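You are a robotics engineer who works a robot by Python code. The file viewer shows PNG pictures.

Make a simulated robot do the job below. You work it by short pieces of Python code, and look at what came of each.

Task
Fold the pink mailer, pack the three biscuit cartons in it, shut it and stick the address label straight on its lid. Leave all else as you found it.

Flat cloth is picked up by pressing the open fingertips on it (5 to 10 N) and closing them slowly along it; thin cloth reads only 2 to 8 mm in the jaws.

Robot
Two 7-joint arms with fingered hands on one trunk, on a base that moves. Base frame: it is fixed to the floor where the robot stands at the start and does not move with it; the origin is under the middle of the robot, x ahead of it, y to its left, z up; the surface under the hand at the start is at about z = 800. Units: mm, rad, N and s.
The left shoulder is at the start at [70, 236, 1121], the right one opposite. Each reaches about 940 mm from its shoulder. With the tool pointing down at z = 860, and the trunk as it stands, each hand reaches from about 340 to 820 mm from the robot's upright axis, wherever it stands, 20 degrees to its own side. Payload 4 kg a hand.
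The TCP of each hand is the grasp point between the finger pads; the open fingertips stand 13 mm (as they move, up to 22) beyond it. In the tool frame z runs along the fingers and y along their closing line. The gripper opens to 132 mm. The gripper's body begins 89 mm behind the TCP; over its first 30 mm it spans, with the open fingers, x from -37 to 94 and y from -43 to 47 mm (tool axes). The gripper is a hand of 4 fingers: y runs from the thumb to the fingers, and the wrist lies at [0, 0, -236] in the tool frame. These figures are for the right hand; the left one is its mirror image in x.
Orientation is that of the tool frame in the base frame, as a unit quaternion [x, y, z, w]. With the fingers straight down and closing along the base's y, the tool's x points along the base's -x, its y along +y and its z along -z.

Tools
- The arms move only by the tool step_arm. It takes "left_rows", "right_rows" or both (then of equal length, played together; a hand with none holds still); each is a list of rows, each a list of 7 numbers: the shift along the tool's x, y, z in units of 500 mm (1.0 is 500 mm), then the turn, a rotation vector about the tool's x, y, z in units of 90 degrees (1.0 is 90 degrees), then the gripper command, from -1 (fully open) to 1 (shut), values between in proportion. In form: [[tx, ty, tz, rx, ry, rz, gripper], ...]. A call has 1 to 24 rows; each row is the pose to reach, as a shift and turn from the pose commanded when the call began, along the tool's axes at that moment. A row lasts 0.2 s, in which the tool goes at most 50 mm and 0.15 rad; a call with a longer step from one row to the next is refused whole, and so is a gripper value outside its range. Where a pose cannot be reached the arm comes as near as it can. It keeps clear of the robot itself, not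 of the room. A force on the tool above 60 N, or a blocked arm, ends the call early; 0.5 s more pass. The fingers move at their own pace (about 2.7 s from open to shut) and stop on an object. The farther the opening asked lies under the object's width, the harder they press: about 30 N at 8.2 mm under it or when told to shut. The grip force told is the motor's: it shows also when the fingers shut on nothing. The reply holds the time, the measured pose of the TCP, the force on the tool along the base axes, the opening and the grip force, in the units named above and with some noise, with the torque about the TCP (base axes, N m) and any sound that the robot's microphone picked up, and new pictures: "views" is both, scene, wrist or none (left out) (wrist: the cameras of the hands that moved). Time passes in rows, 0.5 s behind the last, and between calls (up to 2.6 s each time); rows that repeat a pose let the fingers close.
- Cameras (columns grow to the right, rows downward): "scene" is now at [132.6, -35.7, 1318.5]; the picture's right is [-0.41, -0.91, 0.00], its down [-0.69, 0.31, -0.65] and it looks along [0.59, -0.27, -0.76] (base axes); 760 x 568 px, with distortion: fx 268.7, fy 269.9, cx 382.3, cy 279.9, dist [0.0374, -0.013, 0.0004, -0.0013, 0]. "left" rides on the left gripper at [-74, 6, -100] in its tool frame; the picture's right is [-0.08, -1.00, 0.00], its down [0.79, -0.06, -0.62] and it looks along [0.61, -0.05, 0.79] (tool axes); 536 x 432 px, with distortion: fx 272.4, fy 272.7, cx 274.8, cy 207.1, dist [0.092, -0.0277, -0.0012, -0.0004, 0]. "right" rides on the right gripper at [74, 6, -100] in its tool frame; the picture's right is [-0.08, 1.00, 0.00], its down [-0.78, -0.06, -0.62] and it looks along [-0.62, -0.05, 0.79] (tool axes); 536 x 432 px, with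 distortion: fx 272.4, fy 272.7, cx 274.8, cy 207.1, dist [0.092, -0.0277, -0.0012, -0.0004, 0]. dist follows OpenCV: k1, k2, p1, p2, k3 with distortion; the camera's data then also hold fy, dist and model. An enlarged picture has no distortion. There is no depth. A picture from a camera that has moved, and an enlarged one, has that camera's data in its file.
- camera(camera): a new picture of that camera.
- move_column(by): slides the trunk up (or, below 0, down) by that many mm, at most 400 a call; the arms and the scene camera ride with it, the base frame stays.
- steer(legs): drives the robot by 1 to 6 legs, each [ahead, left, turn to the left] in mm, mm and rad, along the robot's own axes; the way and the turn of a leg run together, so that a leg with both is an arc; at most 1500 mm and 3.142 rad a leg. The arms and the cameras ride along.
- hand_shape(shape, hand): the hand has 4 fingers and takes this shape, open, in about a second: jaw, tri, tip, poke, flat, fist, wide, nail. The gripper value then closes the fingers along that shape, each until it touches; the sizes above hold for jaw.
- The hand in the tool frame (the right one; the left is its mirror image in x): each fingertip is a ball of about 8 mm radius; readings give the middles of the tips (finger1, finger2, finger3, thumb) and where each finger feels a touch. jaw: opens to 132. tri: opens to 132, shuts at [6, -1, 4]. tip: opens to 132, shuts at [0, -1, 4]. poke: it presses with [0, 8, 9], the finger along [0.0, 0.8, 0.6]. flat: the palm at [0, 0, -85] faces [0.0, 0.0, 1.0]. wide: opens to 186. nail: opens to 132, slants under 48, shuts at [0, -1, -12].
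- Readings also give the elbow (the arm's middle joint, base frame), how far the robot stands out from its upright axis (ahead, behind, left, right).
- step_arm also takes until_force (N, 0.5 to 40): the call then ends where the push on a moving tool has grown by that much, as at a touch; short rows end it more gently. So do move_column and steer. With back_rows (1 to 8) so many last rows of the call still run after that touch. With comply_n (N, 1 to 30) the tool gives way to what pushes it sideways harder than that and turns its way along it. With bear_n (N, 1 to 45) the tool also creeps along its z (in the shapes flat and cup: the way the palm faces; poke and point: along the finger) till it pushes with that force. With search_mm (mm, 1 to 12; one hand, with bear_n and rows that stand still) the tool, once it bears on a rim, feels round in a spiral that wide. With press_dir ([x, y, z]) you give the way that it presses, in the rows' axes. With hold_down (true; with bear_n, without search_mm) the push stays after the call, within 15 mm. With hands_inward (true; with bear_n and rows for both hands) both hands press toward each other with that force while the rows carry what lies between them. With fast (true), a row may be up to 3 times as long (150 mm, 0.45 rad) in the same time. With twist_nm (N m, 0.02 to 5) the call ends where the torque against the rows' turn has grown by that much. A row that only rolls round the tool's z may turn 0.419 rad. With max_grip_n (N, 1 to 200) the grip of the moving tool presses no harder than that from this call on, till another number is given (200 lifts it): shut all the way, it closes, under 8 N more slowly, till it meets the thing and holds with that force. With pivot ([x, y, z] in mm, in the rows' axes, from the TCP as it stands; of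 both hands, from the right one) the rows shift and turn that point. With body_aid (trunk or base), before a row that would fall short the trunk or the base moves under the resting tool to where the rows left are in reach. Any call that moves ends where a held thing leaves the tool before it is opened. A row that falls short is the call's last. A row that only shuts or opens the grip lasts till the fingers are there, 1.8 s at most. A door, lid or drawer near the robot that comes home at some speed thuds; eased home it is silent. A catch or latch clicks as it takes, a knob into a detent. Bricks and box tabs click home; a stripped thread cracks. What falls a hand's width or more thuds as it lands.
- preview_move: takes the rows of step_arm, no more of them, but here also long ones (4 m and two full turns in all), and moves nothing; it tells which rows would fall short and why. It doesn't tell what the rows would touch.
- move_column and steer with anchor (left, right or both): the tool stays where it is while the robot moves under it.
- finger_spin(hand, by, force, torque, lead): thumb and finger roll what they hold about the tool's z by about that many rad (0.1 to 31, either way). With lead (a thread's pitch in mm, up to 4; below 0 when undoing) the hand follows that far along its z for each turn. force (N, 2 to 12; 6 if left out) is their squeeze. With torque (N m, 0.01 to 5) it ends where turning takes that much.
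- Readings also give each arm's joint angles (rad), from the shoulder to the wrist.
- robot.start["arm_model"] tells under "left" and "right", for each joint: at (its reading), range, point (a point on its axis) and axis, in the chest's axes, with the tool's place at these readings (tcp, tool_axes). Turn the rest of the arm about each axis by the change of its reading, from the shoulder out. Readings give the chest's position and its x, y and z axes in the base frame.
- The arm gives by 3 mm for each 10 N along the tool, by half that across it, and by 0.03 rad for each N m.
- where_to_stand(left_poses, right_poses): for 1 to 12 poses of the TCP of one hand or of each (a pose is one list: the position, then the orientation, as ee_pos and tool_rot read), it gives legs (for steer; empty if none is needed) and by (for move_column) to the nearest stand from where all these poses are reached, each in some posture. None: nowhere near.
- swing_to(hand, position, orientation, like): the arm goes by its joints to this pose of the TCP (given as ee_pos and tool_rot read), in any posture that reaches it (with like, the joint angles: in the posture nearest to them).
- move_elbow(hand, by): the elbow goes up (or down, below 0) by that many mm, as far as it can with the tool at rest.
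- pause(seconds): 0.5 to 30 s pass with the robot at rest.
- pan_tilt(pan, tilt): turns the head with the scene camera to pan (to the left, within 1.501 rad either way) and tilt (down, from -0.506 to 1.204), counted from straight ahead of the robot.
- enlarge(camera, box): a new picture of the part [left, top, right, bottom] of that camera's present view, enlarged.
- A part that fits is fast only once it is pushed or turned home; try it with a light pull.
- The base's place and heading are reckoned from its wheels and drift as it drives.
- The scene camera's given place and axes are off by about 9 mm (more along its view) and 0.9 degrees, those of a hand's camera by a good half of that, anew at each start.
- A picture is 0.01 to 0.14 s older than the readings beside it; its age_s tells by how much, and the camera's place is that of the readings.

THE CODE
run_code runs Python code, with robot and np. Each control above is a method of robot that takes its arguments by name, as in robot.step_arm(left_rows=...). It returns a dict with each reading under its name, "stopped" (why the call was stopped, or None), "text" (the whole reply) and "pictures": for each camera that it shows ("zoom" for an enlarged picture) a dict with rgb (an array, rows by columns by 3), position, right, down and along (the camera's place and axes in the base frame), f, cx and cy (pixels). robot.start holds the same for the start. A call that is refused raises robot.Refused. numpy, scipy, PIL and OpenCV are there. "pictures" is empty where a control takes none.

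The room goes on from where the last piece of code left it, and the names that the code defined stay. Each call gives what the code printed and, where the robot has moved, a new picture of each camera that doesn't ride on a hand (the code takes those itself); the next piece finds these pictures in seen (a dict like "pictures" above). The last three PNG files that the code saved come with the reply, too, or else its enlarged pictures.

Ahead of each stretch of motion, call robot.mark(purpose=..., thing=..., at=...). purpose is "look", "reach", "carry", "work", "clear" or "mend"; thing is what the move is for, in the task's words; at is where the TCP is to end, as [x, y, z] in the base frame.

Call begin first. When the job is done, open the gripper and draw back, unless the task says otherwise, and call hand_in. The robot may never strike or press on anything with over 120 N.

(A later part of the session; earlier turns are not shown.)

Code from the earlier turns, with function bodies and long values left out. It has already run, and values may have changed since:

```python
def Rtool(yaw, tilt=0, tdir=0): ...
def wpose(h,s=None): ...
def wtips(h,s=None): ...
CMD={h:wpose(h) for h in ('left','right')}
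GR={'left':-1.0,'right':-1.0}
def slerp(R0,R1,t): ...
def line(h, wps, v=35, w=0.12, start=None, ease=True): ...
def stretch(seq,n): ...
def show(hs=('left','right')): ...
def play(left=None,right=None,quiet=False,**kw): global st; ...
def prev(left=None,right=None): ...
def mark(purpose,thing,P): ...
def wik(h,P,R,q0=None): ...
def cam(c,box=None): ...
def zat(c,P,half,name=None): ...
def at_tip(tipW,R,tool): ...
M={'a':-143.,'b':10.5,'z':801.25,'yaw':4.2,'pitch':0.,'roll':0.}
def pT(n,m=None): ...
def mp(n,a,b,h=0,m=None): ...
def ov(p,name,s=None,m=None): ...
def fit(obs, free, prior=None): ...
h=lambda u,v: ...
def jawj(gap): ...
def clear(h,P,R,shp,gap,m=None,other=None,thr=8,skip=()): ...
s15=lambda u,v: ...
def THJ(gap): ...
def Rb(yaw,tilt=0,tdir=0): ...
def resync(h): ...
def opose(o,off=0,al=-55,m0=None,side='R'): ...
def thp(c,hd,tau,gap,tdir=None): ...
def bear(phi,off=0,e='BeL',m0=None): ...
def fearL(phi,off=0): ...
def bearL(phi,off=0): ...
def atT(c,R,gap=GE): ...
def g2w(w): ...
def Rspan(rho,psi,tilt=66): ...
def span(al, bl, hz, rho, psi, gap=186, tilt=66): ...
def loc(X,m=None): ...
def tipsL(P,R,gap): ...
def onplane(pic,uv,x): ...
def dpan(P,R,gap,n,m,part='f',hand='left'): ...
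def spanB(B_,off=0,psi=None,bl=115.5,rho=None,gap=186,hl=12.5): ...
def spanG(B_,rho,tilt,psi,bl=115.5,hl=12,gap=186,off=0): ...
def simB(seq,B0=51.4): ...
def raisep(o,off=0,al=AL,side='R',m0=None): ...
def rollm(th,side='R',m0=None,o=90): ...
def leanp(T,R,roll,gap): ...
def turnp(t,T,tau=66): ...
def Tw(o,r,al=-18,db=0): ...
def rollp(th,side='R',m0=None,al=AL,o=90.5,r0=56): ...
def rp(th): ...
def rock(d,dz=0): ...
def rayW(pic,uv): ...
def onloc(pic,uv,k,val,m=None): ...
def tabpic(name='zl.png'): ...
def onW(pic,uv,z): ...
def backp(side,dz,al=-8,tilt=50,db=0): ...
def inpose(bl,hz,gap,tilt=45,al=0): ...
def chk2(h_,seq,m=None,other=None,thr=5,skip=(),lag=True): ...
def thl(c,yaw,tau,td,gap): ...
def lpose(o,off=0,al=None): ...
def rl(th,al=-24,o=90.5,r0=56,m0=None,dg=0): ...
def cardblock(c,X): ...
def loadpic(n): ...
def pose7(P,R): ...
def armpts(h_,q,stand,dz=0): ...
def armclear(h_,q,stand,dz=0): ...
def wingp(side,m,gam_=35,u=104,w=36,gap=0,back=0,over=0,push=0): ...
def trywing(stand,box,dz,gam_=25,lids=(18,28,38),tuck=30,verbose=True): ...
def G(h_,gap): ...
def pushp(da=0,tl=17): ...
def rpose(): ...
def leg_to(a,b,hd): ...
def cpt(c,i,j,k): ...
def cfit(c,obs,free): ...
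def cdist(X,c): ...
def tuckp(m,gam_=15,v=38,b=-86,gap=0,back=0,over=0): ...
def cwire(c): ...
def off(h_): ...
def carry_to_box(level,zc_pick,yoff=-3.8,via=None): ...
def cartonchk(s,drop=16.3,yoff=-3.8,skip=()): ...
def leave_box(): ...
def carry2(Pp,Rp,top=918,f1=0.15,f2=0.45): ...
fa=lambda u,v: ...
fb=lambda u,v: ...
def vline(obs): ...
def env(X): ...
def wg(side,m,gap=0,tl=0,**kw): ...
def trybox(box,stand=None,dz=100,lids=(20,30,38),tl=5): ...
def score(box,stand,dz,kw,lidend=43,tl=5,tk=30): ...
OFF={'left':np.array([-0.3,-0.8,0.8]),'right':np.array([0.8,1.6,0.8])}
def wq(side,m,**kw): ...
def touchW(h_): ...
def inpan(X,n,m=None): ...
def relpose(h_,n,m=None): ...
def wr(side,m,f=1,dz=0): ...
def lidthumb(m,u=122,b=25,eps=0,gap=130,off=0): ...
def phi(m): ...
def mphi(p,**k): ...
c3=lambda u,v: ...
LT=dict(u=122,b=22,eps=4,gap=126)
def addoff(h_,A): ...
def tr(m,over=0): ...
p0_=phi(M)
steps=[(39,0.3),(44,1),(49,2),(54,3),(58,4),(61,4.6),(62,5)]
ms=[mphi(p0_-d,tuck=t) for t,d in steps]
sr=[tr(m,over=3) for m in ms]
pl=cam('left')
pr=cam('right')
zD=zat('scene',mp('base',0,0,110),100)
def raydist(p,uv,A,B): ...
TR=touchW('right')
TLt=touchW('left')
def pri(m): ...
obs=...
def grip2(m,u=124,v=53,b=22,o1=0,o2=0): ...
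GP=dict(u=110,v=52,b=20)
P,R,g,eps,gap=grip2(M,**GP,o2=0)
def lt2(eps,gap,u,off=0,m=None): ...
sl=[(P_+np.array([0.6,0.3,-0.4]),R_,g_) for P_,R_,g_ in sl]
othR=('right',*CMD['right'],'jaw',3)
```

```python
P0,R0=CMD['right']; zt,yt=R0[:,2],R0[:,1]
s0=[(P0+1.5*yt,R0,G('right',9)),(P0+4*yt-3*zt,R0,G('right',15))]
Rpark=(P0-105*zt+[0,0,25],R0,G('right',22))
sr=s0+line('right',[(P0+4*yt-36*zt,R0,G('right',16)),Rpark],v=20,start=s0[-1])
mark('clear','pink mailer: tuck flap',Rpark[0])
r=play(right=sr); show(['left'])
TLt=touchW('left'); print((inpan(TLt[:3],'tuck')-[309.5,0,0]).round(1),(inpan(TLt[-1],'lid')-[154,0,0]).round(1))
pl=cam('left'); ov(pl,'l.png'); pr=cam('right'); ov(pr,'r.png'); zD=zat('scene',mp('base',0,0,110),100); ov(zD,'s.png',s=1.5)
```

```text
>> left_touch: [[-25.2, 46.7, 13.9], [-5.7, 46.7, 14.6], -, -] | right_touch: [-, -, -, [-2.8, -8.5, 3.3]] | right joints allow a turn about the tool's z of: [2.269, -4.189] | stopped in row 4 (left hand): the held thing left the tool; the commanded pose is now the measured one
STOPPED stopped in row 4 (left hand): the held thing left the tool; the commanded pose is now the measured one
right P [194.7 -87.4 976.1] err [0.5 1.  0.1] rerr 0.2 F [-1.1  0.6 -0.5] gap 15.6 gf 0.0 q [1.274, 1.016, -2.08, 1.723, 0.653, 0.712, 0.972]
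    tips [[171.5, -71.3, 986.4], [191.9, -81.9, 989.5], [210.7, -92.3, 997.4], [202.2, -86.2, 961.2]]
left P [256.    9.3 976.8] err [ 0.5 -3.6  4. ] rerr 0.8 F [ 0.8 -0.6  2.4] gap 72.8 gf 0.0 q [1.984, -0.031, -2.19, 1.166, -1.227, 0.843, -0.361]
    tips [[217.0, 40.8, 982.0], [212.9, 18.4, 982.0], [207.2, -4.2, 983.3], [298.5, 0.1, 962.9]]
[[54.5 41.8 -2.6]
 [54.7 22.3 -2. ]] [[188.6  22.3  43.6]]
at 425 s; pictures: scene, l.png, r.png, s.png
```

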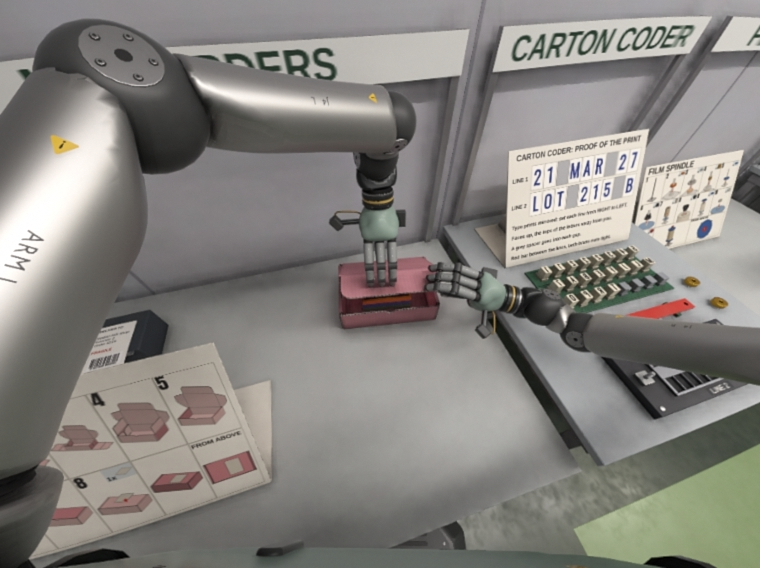

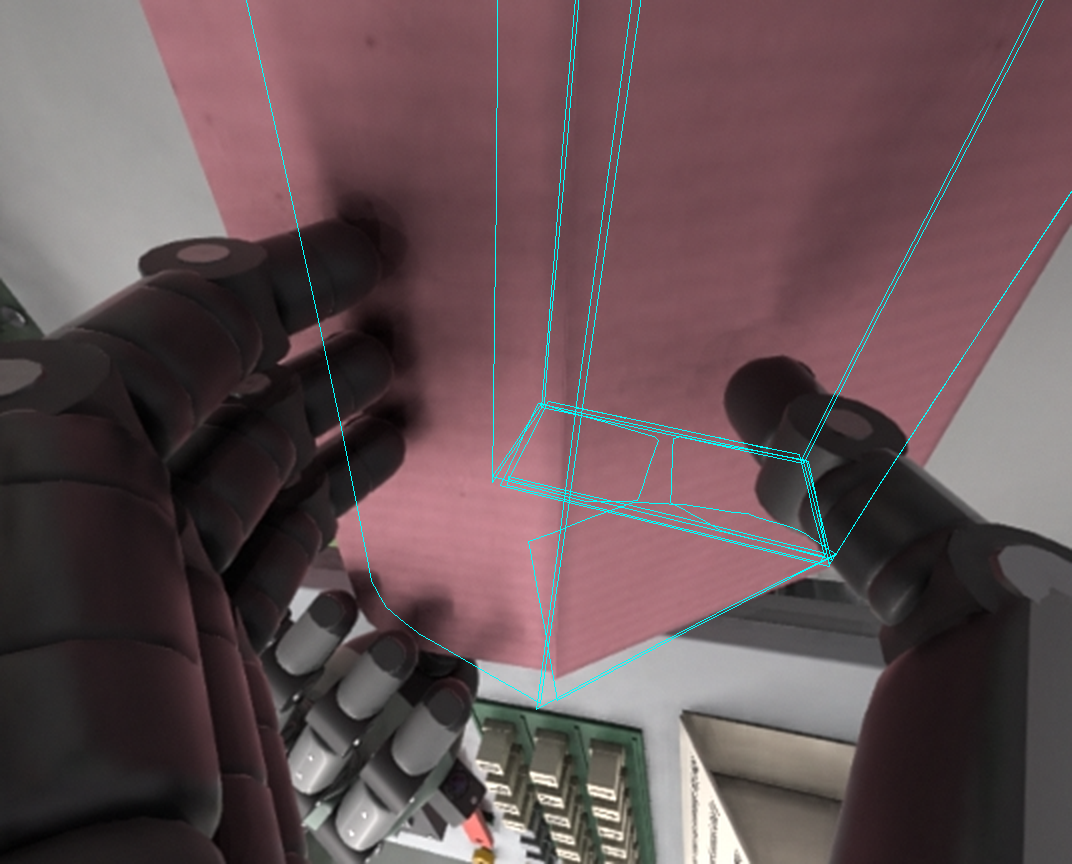

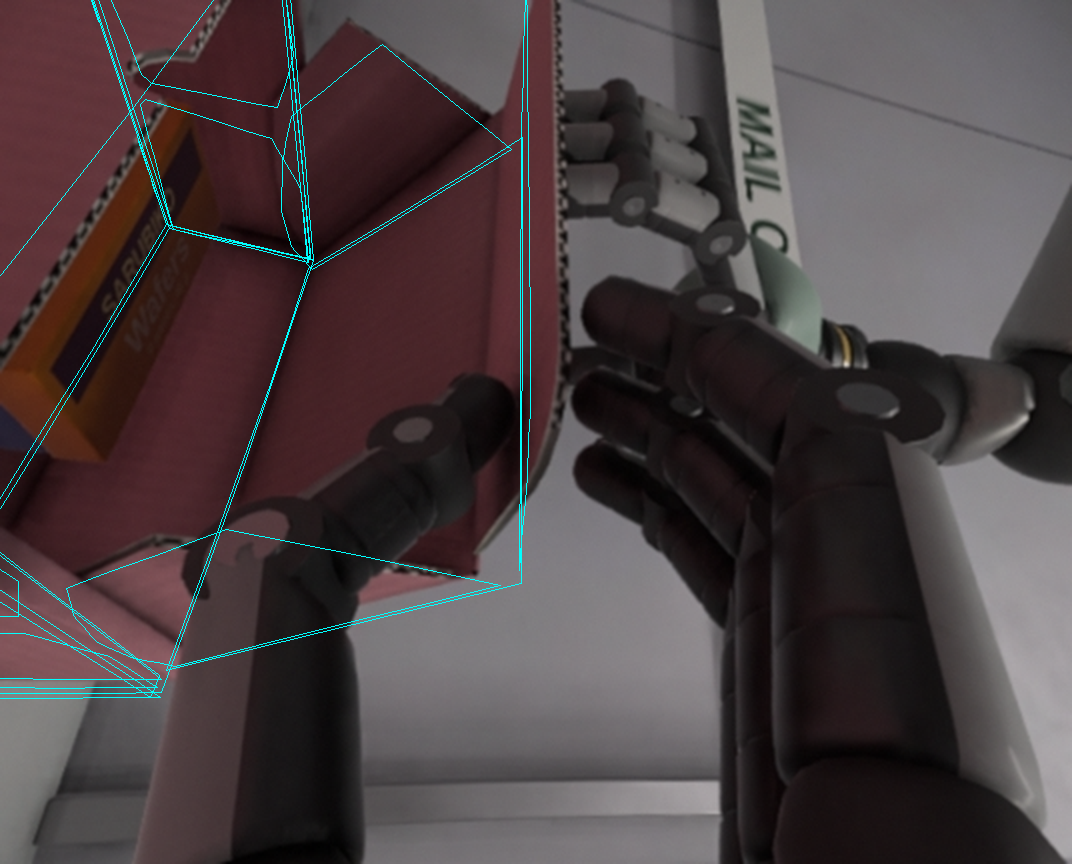

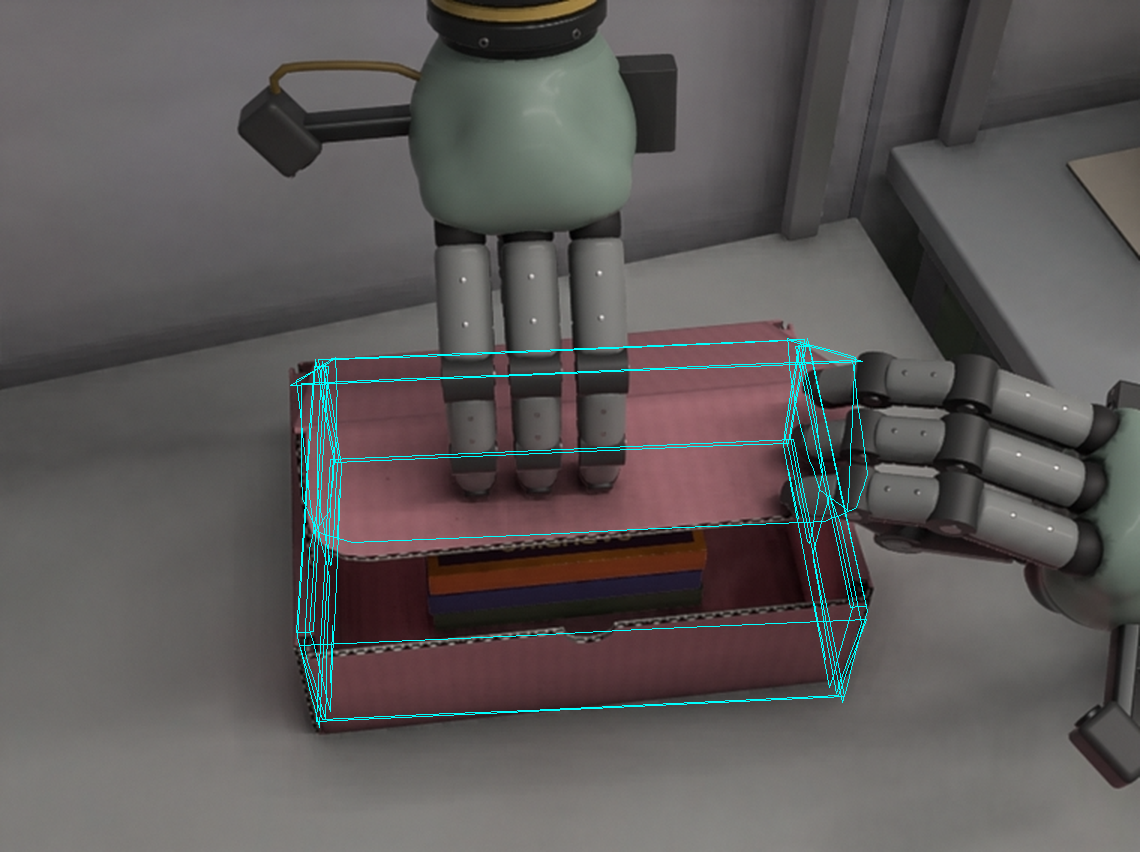

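```python
resync('left'); resync('right'); print(GR, CMD['left'][0])
TLt=touchW('left'); TR=touchW('right')
def pri(m):
    r_=list(inpan(TLt[:2],'tuck',m)[:,2]+1.25)
    A,B=mp('tuck',379,80,-1.25,m),mp('tuck',379,-80,-1.25,m)
    r_+=[raydist(pl,h(*uv),A,B) for uv in ((141,2),(222,222))]+[raydist(zD,s15(*uv),A,B) for uv in ((360,556),(760,517))]
    return np.array(r_)
obs=[(zD,s15(298,655),'F',-154.5,121.5),(zD,s15(868,601),'F',-154.5,-121.5),(zD,s15(320,729),'F',-78.5,121.5),(zD,s15(840,680),'F',-78.5,-121.5),(zD,s15(297,428),'lid',309.5,112.5),(zD,s15(303,366),'B',154,121),(zD,s15(789,326),'B',154,-121),
     (pl,h(556,677),'lid',309.5,-112.5),(pr,h(349,23),'wL',280,178),(pr,h(488,114),'wL',302,112.5),(pr,h(310,265),'lid',154,112.5),(pr,h(477,570),'lid',309.5,-112.5),(pr,h(160,540),'wR',280,-178)]
fit(obs,['a','b','yaw','B','lid','F','wL','wR','tuck'],prior=pri)
print(phi(M),pri(M).round(1)); print('R touch in tuck',(inpan(TR,'tuck')-[309.5,0,0]).round(1),'L thumb in lid',(inpan(wtips('left')[3],'lid')-[154,0,0]).round(1))
print(clear('right',*wpose('right'),'jaw',15.6,M,thr=6))
ov(pl,'l.png'); ov(pr,'r.png'); ov(zD,'s.png',s=1.5)
```

```text
{'left': 0.1685556601197865, 'right': 0.6666666666666667} [255.   10.4 975.9]
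{'a': 290.9, 'b': -13.6, 'yaw': -9.1, 'B': 85.5, 'lid': 57.3, 'F': 84.3, 'wL': 91.9, 'wR': 89.1, 'tuck': 34.2}
res mm [ 0.8 -0.4  0.4  0.3  0.7  0.   0.4 -0.  -2.1  0.  -1.1 -0.9 -0.4 -0.7 -3.3 -1.1 -1.1 -0.3  2.6  2.6  0.5 -4.3 -0.1  2.1 -1.  -0.4]
37.201854157249684 [ 0.5  1.2 -1.  -0.7 -0.7  0.7]
R touch in tuck [[ 37.2 -87.    4. ]] L thumb in lid [[115.   13.7 -20.8]]
{'tuck:ftip': -0.4, 'tuck:thtip': 4.3}
at 425 s; pictures: scene, l.png, r.png, s.png
```

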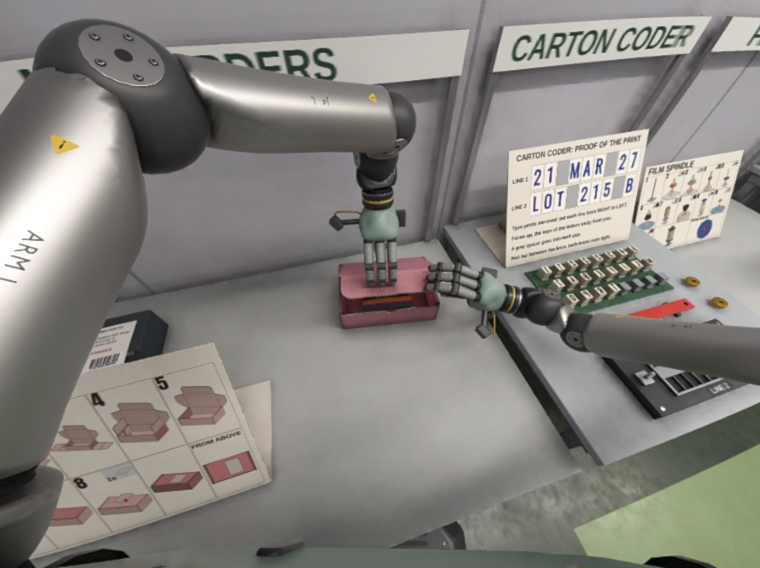

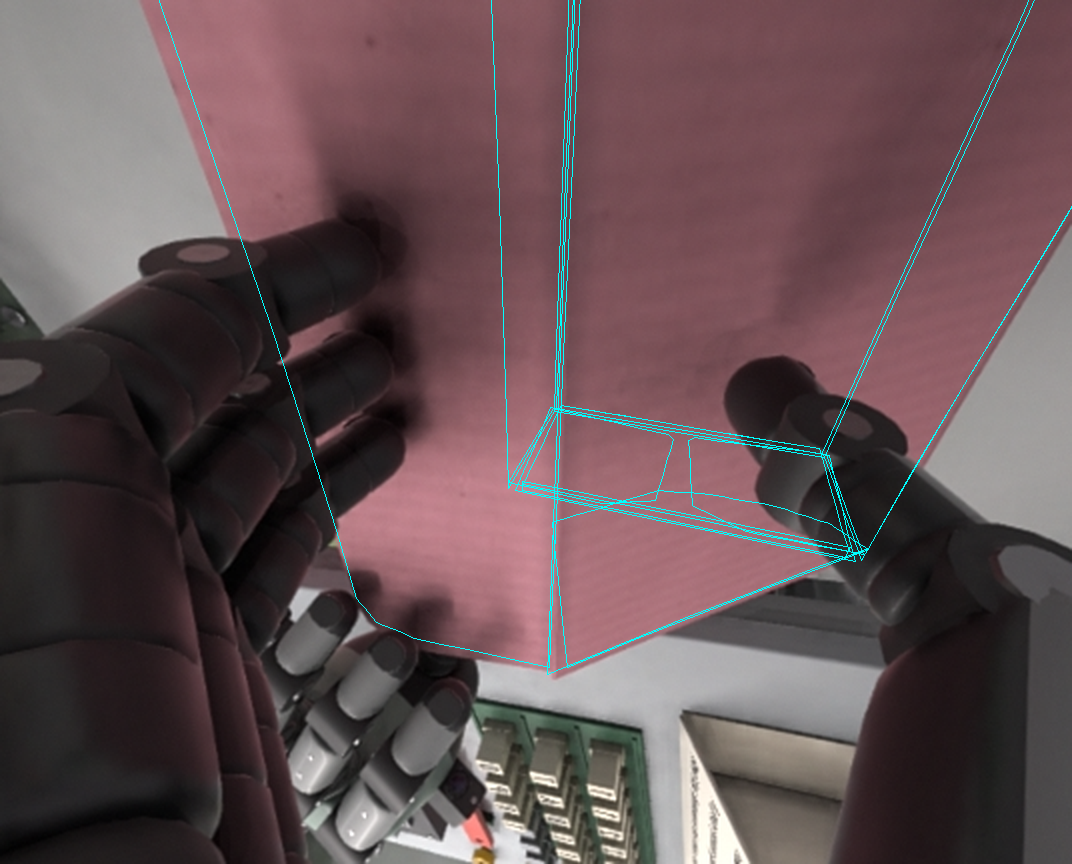

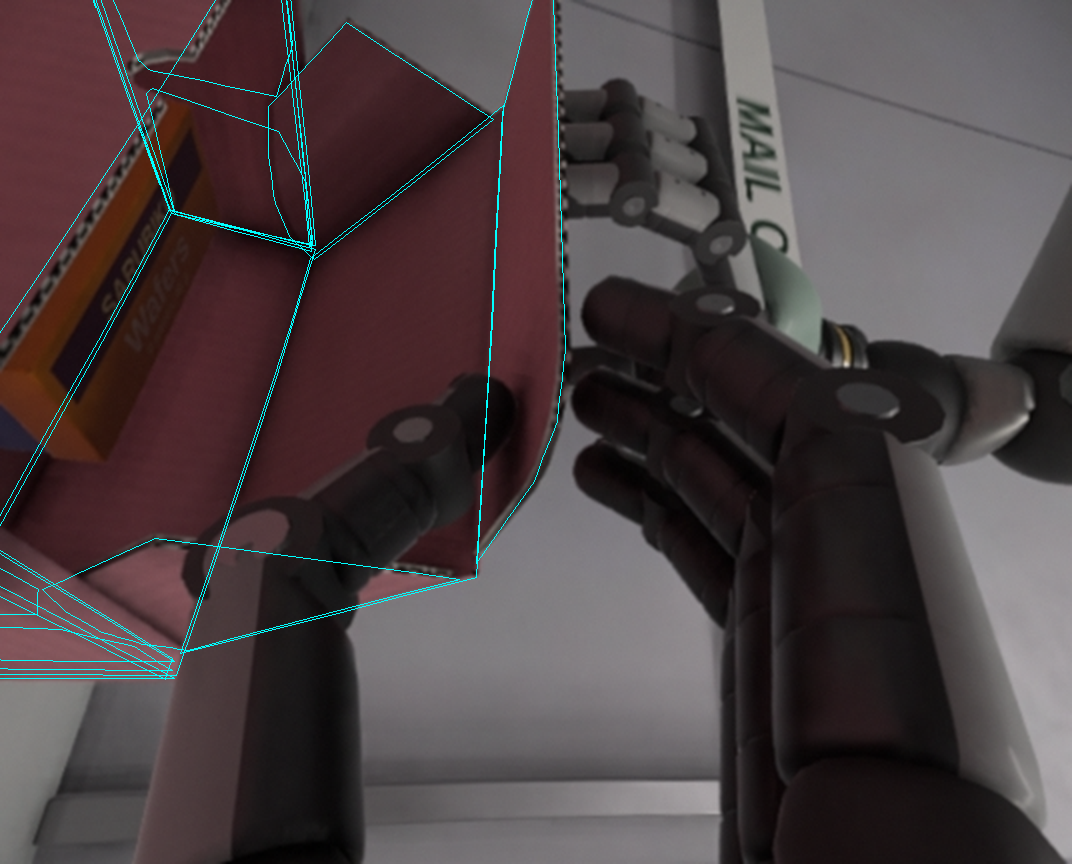

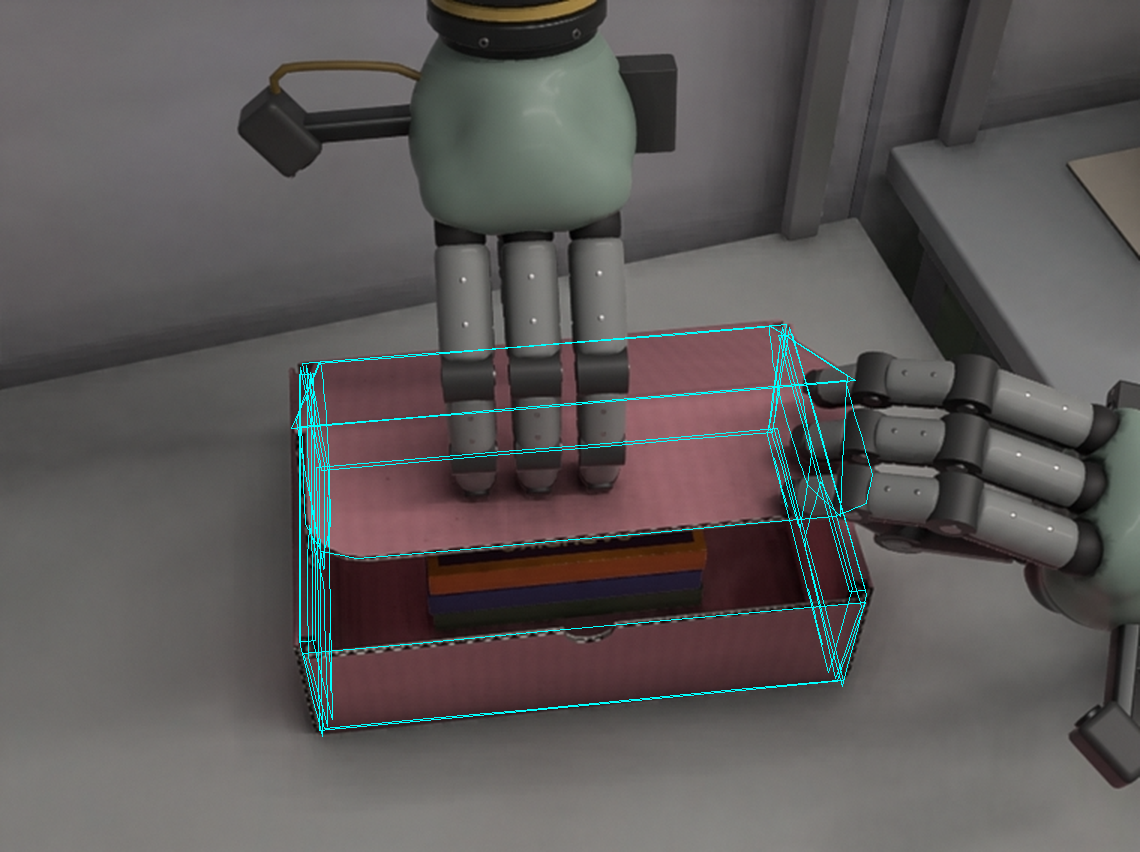

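```python
for g_ in (30,45,60,75): print(g_,jawj(g_)[3:].round(1).tolist())
def Apose(m,u=66,b=2,off=0,gap=38,tl=35):
    R=Rb(90,tl,90); T=mp('lid',154+u,b,-9.5-off,m); return at_tip(T,R,THJ(gap)),R,G('right',gap)
def Bpose(m,s_=0.55,lean=0,gap=56,b=8,off=0,v=69.5):
    # the tuck's edge (or face point v) meets the back of the left thumb, s_ of the way from its tip to the first joint; lean>0: wrist towards the robot
    J=jawj(gap); a_,b_=J[3],J[4]; d=(b_-a_)/np.linalg.norm(b_-a_); n=np.array([d[1],-d[0]]); n=n if n[0]<0 else -n
    c=a_+(b_-a_)*s_+n*(8.5+off); R=Rb(180,abs(lean),0 if lean>0 else 180)
    return at_tip(mp('tuck',309.5+v,b,-1.25,m),R,[0,c[0],c[1]]),R,G('left',gap),np.degrees(np.arctan2(n[1],-n[0]))-lean
for p_,tk,ln in ((38,27,-8),(38,45,-6),(38,60,-3),(38,75,0),(38,90,6),(38,105,14)):
    m=mphi(p_,tuck=tk); A=Apose(m); B_=Bpose(m,lean=ln)
    print(p_,tk,'beta %.0f'%B_[3],B_[0].round(),'mg %.2f %.2f'%(wik('left',B_[0],B_[1])[2],wik('right',A[0],A[1])[2]),clear('left',B_[0],B_[1],'jaw',56,m,('right',A[0],A[1],'jaw',38),thr=8),clear('right',A[0],A[1],'jaw',38,m,thr=12))
```

```text
30 [[-25.0, 4.0], [-36.0, -13.0], [-54.6, -44.2]]
45 [[-32.5, 4.0], [-42.0, -14.5], [-57.9, -46.3]]
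60 [[-40.0, 4.0], [-47.9, -15.1], [-59.5, -46.9]]
75 [[-47.5, 4.0], [-53.8, -15.2], [-60.4, -46.7]]
38 27 beta 32 [138.  20. 991.] mg 0.41 0.54 {'tuck:th0': -0.3, 'tuck:thtip': 1.0} {'lid:ftip': 11.2, 'lid:th0': 3.6, 'lid:th1': 8.1, 'lid:thtip': 0.3}
38 45 beta 30 [137.  20. 968.] mg 0.41 0.54 {'tuck:th0': -0.0, 'tuck:thtip': 1.4} {'lid:ftip': 11.2, 'lid:th0': 3.6, 'lid:th1': 8.1, 'lid:thtip': 0.3}
38 60 beta 27 [141.  19. 947.] mg 0.41 0.54 {'tuck:th0': 0.2, 'tuck:thtip': 1.6} {'lid:ftip': 11.2, 'lid:th0': 3.6, 'lid:th1': 8.1, 'lid:thtip': 0.3}
38 75 beta 24 [149.  18. 929.] mg 0.40 0.54 {'tuck:th0': 0.3, 'tuck:th1': 6.4, 'tuck:thtip': 1.9} {'lid:ftip': 11.2, 'lid:th0': 3.6, 'lid:th1': 8.1, 'lid:thtip': 0.3}
38 90 beta 18 [162.  16. 910.] mg 0.39 0.54 {'tuck:th0': 0.4, 'tuck:th1': 4.4, 'tuck:thtip': 2.0} {'lid:ftip': 11.2, 'lid:th0': 3.6, 'lid:th1': 8.1, 'lid:thtip': 0.3}
38 105 beta 10 [179.  13. 894.] mg 0.36 0.54 {'tuck:th0': 0.4, 'tuck:th1': 2.6, 'tuck:thtip': 2.1} {'lid:ftip': 11.2, 'lid:th0': 3.6, 'lid:th1': 8.1, 'lid:thtip': 0.3}
at 425 s; pictures: none, as the robot has not moved
```

```python
GR['right']=G('right',15.6); GR['left']=G('left',73)
Bx=pT('base')[0]; P0,R0=CMD['right']; zt,yt=R0[:,2],R0[:,1]
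Ah=Apose(mphi(38),off=26)
r1=(P0-44*zt,R0,G('right',24)); r2=(mp('base',0,-165,205),slerp(R0,Ah[1],0.45),G('right',32)); r3=(Ah[0]+Bx@[6,-75,18],slerp(R0,Ah[1],0.9),G('right',38))
sr=line('right',[r1,r2,r3,Ah],v=22,w=0.11)
Pl,Rl=CMD['left']; Rh=Rb(180,8,180)
Bh=(mp('base',-168,8,226),Rh,G('left',56))
l1=(Pl+[-6,0,58],slerp(Rl,Rh,0.4),G('left',68)); l2=(mp('base',-135,10,246),Rh,G('left',58))
sl=line('left',[l1,l2,Bh],v=17,w=0.11)
print(len(sl),len(sr))
n=max(len(sl)+3,len(sr))+1
sl=[(Pl,Rl,GR['left'])]*2+stretch(sl,n-5); sl+=[sl[-1]]*3; sr=stretch(sr,n)
for m_ in (mphi(38,tuck=28),mphi(47,tuck=26)):
    print('phi',phi(m_))
    chk2('left',sl[6:],m_,lambda i:('right',*sr[i+6][:2],'jaw',38),thr=4); chk2('right',sr[4:],m_,None,thr=5)
prev(left=sl,right=sr)
```

```text
14 20
phi 38.0
phi 47.0
every row is in reach
left fingertips at the last pose, as now bent (base frame): [[488.0, -386.0, 1029.0], [476.0, -406.0, 1029.0], [465.0, -426.0, 1029.0], [555.0, -451.0, 1018.0]]
right fingertips at the last pose, as now bent (base frame): [[704.0, -500.0, 972.0], [722.0, -514.0, 969.0], [742.0, -526.0, 969.0], [709.0, -536.0, 954.0]]
at 425 s; pictures: scene
```

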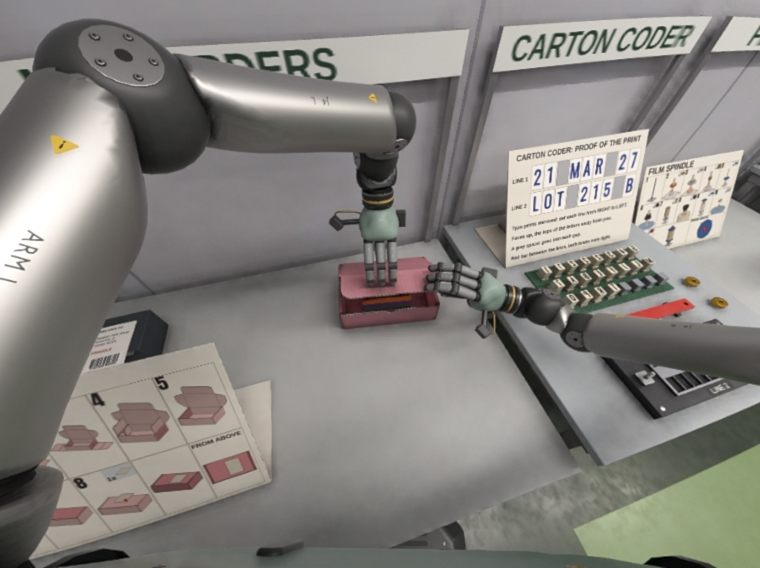

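```python
mark('mend','pink mailer: take a new hold on lid and tuck flap',Bh[0])
r=play(left=sl,right=sr)
pl=cam('left'); ov(pl,'l.png'); pr=cam('right'); ov(pr,'r.png'); zD=zat('scene',mp('base',0,0,110),100); ov(zD,'s.png',s=1.5)
```

```text
>> left joints allow a turn about the tool's z of: [3.491, -2.793] | right joints allow a turn about the tool's z of: [2.443, -4.538]
left P [ 128.1   21.7 1027.4] err [ 1.6 -0.5 -0.1] rerr 0.2 F [-0.2 -0.1  0.2] gap 57.2 gf 0.1 q [2.124, 0.168, -1.887, 1.796, -1.204, 0.614, 0.182]
    tips [[94.6, 51.0, 1027.5], [91.2, 27.9, 1027.7], [86.8, 5.0, 1027.6], [165.3, 15.5, 1019.2]]
right P [348.6   2.6 966.4] err [0.3 0.6 1. ] rerr 0.2 F [-0.4 -0.1  0.9] gap 36.3 gf 0.1 q [1.864, 0.237, -2.203, 1.192, -0.485, 0.78, 1.246]
    tips [[329.9, 30.2, 978.2], [352.1, 25.2, 977.3], [375.1, 23.5, 976.6], [345.7, -18.1, 947.4]]
at 430 s; pictures: scene, l.png, r.png, s.png
```

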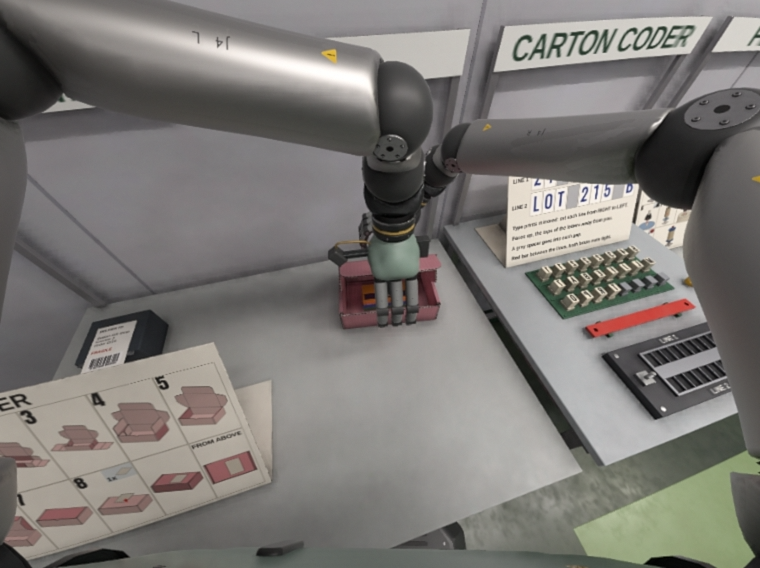

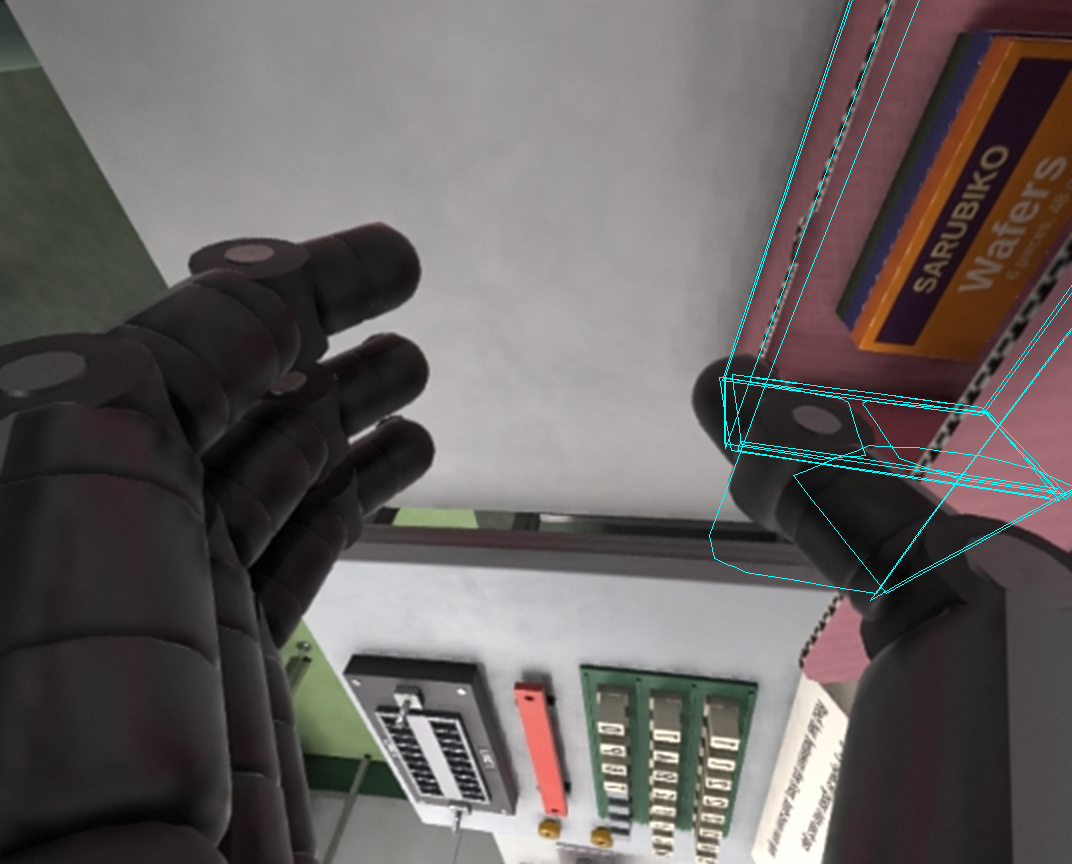

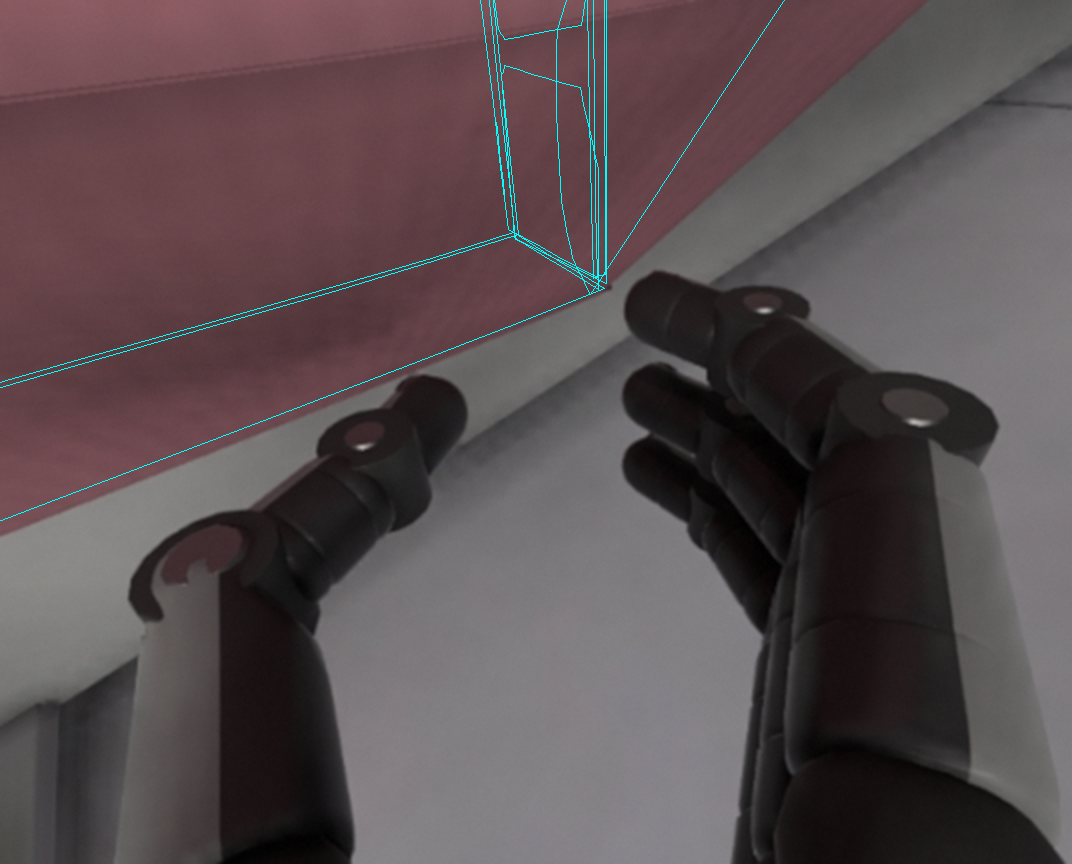

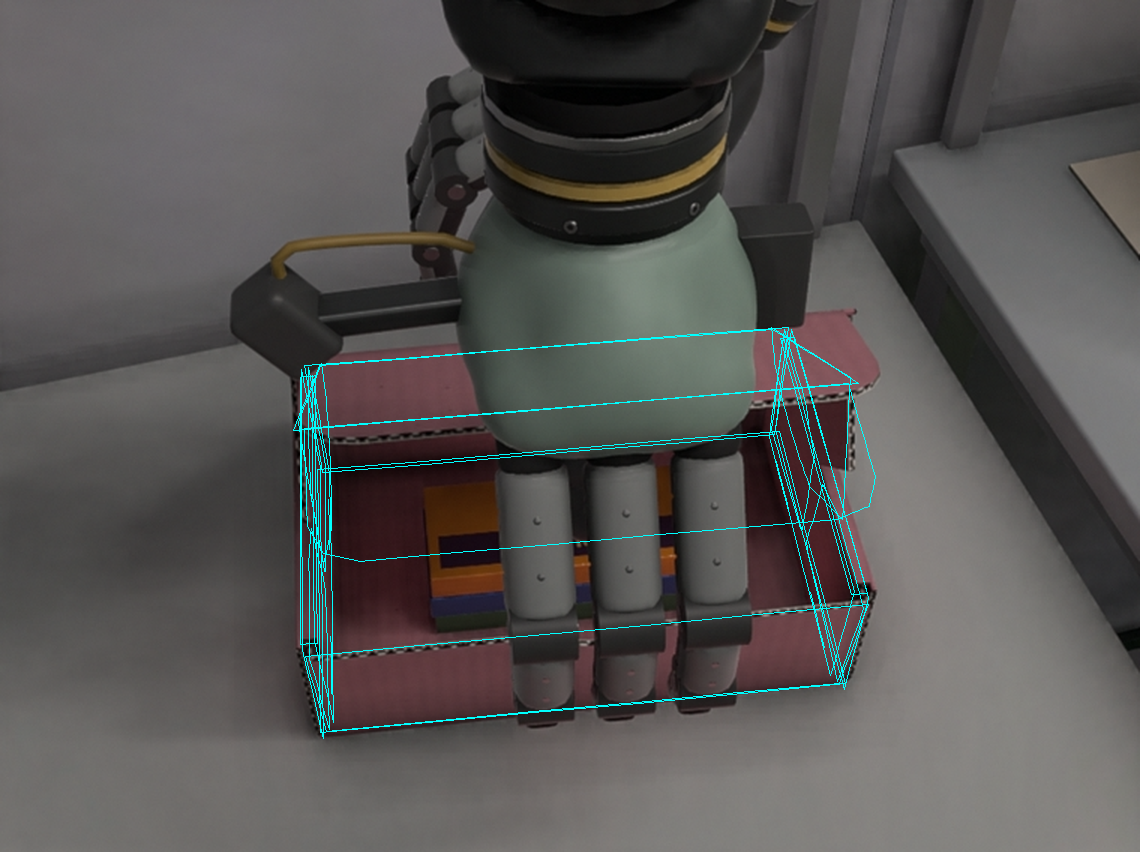

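```python
def pri(m):
    A,B=mp('tuck',379,80,0,m),mp('tuck',379,-80,0,m)
    return np.array([raydist(pl,h(*uv),A,B) for uv in ((1062,258),(925,468))]+[raydist(zD,s15(*uv),A,B) for uv in ((340,438),(810,396))]+[raydist(pr,h(*uv),mp('lid',309.5,80,-1.25,m),mp('lid',309.5,-80,-1.25,m)) for uv in ((5,101),(480,38))])
obs=[(zD,s15(300,658),'F',-154.5,121.5),(zD,s15(871,600),'F',-154.5,-121.5),(zD,s15(322,732),'F',-78.5,121.5),(zD,s15(843,682),'F',-78.5,-121.5),(zD,s15(854,314),'lid',309.5,-112.5),(zD,s15(848,469),'wR',280,-178),(pr,h(608,288),'B',154,121)]
M.update(lid=47,tuck=28)
fit(obs,['a','b','yaw','B','lid','F','tuck'],prior=pri); print(phi(M),pri(M).round(1))
print('R thumb in lid',(inpan(wtips('right')[3],'lid')-[154,0,0]).round(1))
ov(pl,'l.png'); ov(zD,'s.png',s=1.5)
```

```text
{'a': 291.0, 'b': -13.2, 'yaw': -8.7, 'B': 84.8, 'lid': 48.0, 'F': 84.8, 'tuck': 25.8}
res mm [ 0.7 -0.7 -0.1  0.7  0.5  0.4 -0.2 -0.4 -0.1 -0.3 -0.9  0.2 -0.1 -0.1]
47.146721714635746 [ 0.2  0.9 -0.7 -0.4  0.2 -0.1]
R thumb in lid [[ 72.6   2.4 -25.7]]
at 430 s; pictures: l.png, s.png
```

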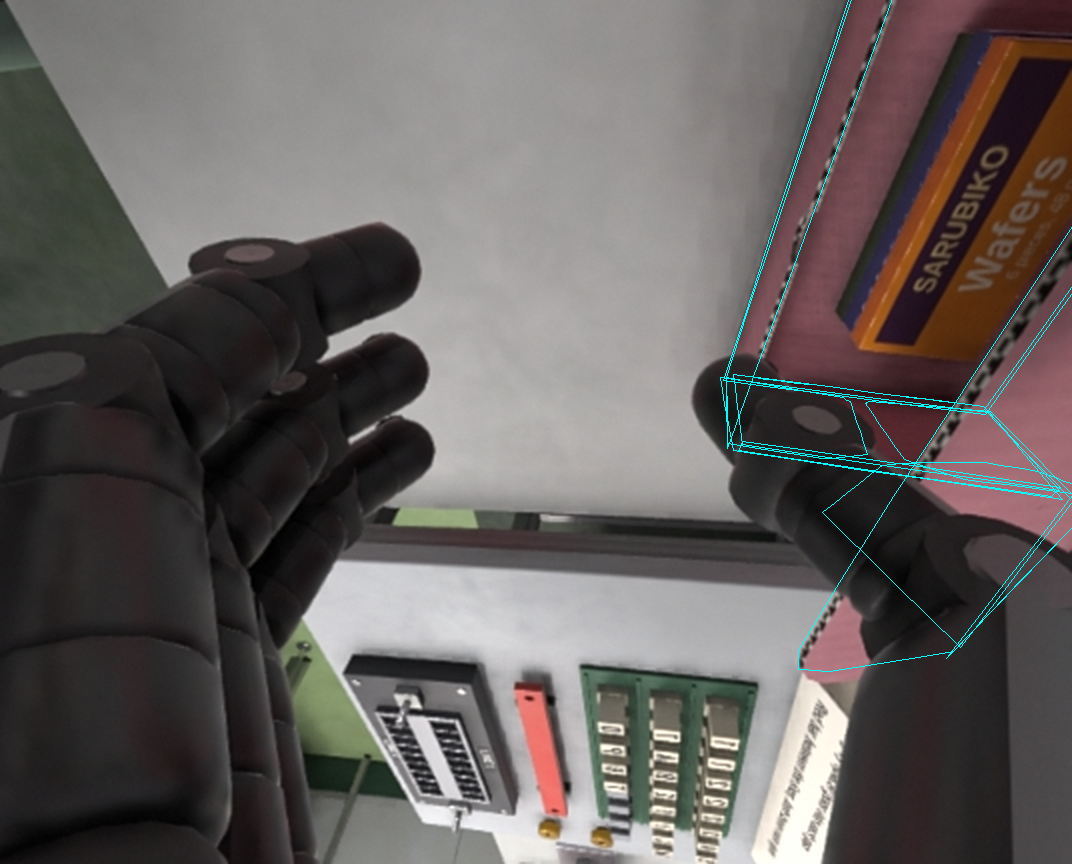

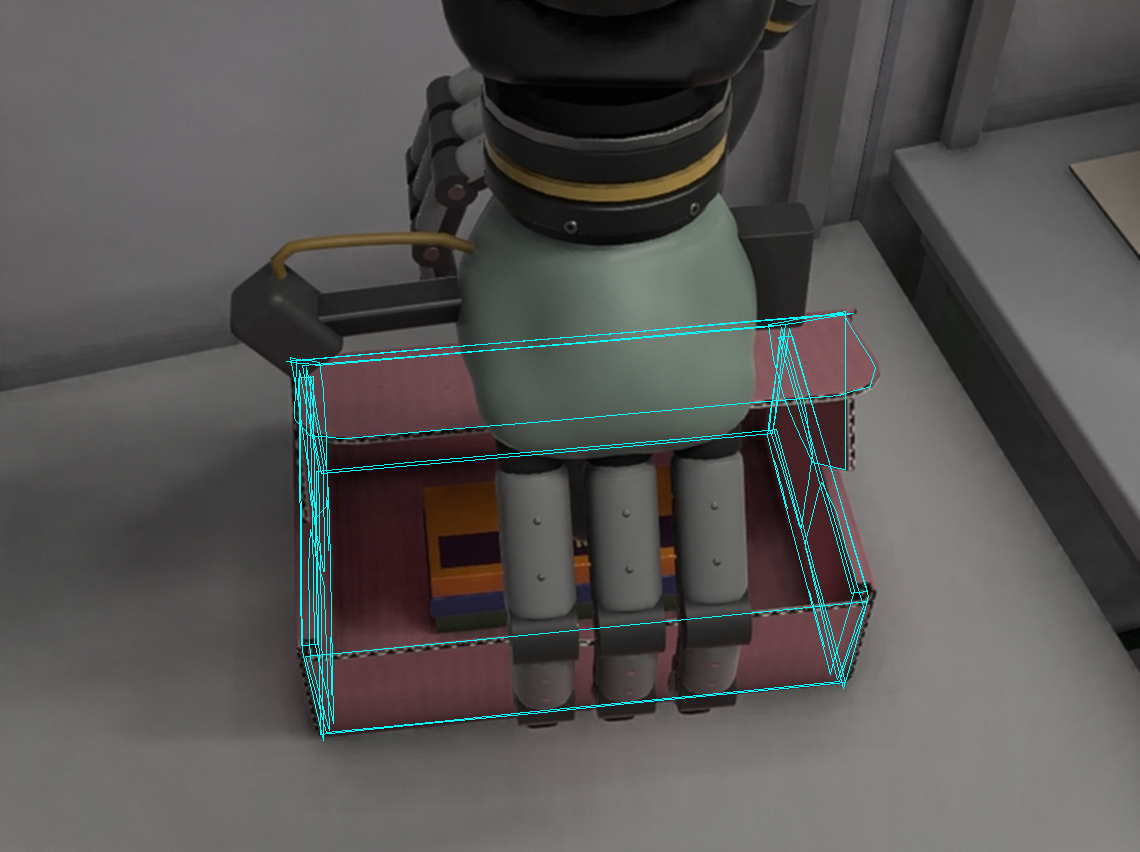

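```python
OFF['left']=np.array([-1.0,0.3,0.]); OFF['right']=np.array([-0.3,-0.5,-0.8])
def AB(p_,tk,ln,offA=0,offB=0,s_=0.55,v=69.5):
    m=mphi(p_,tuck=tk); return addoff('right',Apose(m,off=offA,b=4)),addoff('left',Bpose(m,lean=ln,off=offB,s_=s_,v=v,b=6)[:3]),m
p0_=phi(M)
steps=[(p0_,26,-8,11,30),(p0_,26,-9,4,24),(45.5,26,-10,0,18),(43,26,-11,0,13),(40.5,26,-12,0,8),(38.5,26,-12,0,4),(38,27,-12,0,0),(38,32,-12,0,0),(38,39,-11,0,0),(38,46,-10,0,0),(38,53,-8,0,0),(38,60,-6,0,0),(38,66,-4,0,0),(38,69,-3,0,0)]
Z=[AB(*s_) for s_ in steps]
sr=[z_[0] for z_ in Z]; sl=[z_[1] for z_ in Z]
print(np.linalg.norm(sl[0][0]-CMD['left'][0]),np.linalg.norm(sr[0][0]-CMD['right'][0]),[round(np.linalg.norm(sl[i+1][0]-sl[i][0])) for i in range(len(sl)-1)])
chk2('left',sl,lambda i:Z[i][2],lambda i:('right',*sr[i][:2],'jaw',38),thr=3); chk2('right',sr,lambda i:Z[i][2],None,thr=3,skip=[('lid','thtip')])
mark('work','pink mailer: fold the tuck flap in',AB(38,105,14)[1][0])
r=play(left=sl,right=sr)
M.update(Z[-1][2])
pl=cam('left'); ov(pl,'l.png'); pr=cam('right'); ov(pr,'r.png'); zD=zat('scene',mp('base',0,0,110),100); ov(zD,'s.png',s=1.5)
```

```text
11.441088757256738 7.562371517095422 [6, 7, 10, 10, 9, 6, 6, 9, 9, 10, 10, 9, 4]
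  left 6 56 {'tuck:th0': 0.6, 'tuck:thtip': 2.1}
  left 7 56 {'tuck:th0': 0.7, 'tuck:thtip': 2.3}
  left 8 56 {'tuck:th0': 0.8, 'tuck:thtip': 2.4}
  left 9 56 {'tuck:th0': 1.0, 'tuck:thtip': 2.5}
  left 10 56 {'tuck:th0': 1.1, 'tuck:thtip': 2.6}
  left 11 56 {'tuck:th0': 1.2, 'tuck:thtip': 2.7}
  left 12 56 {'tuck:th0': 1.2, 'tuck:thtip': 2.8}
  left 13 56 {'tuck:th0': 1.3, 'tuck:thtip': 2.8}
  right 2 38 {'lid:th0': 2.5}
  right 3 38 {'lid:th0': 2.7}
  right 4 38 {'lid:th0': 2.8}
  right 5 38 {'lid:th0': 2.9}
  right 6 38 {'lid:th0': 2.9}
  right 7 38 {'lid:th0': 2.9}
  right 8 38 {'lid:th0': 2.9}
  right 9 38 {'lid:th0': 2.9}
  right 10 38 {'lid:th0': 2.9}
  right 11 38 {'lid:th0': 2.9}
  right 12 38 {'lid:th0': 2.9}
  right 13 38 {'lid:th0': 2.9}
  >> left_touch: [-, -, -, [0.0, -56.7, -18.6]] | right_touch: [-, -, -, [6.4, -30.8, 14.2]] | left joints allow a turn about the tool's z of: [3.491, -2.793] | right joints allow a turn about the tool's z of: [2.443, -4.538]
left P [142.5  16.6 937.7] err [-2.4  0.3  0.4] rerr 0.2 F [-5.7  0.4  0.1] gap 58.4 gf 0.1 q [1.991, 0.12, -1.993, 1.801, -1.11, 0.375, 0.216]
    tips [[108.9, 45.7, 934.7], [105.6, 22.6, 934.8], [101.4, -0.4, 934.5], [181.4, 10.5, 932.0]]
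right P [335.5   6.6 945.8] err [2.  0.2 1.8] rerr 0.6 F [4.4 1.4 5.1] gap 36.8 gf 0.0 q [1.843, 0.265, -2.197, 1.255, -0.476, 0.721, 1.23]
    tips [[316.5, 34.1, 957.5], [338.7, 29.2, 956.7], [361.7, 27.8, 956.2], [332.7, -14.3, 926.9]]
at 433 s; pictures: scene, l.png, r.png, s.png
```

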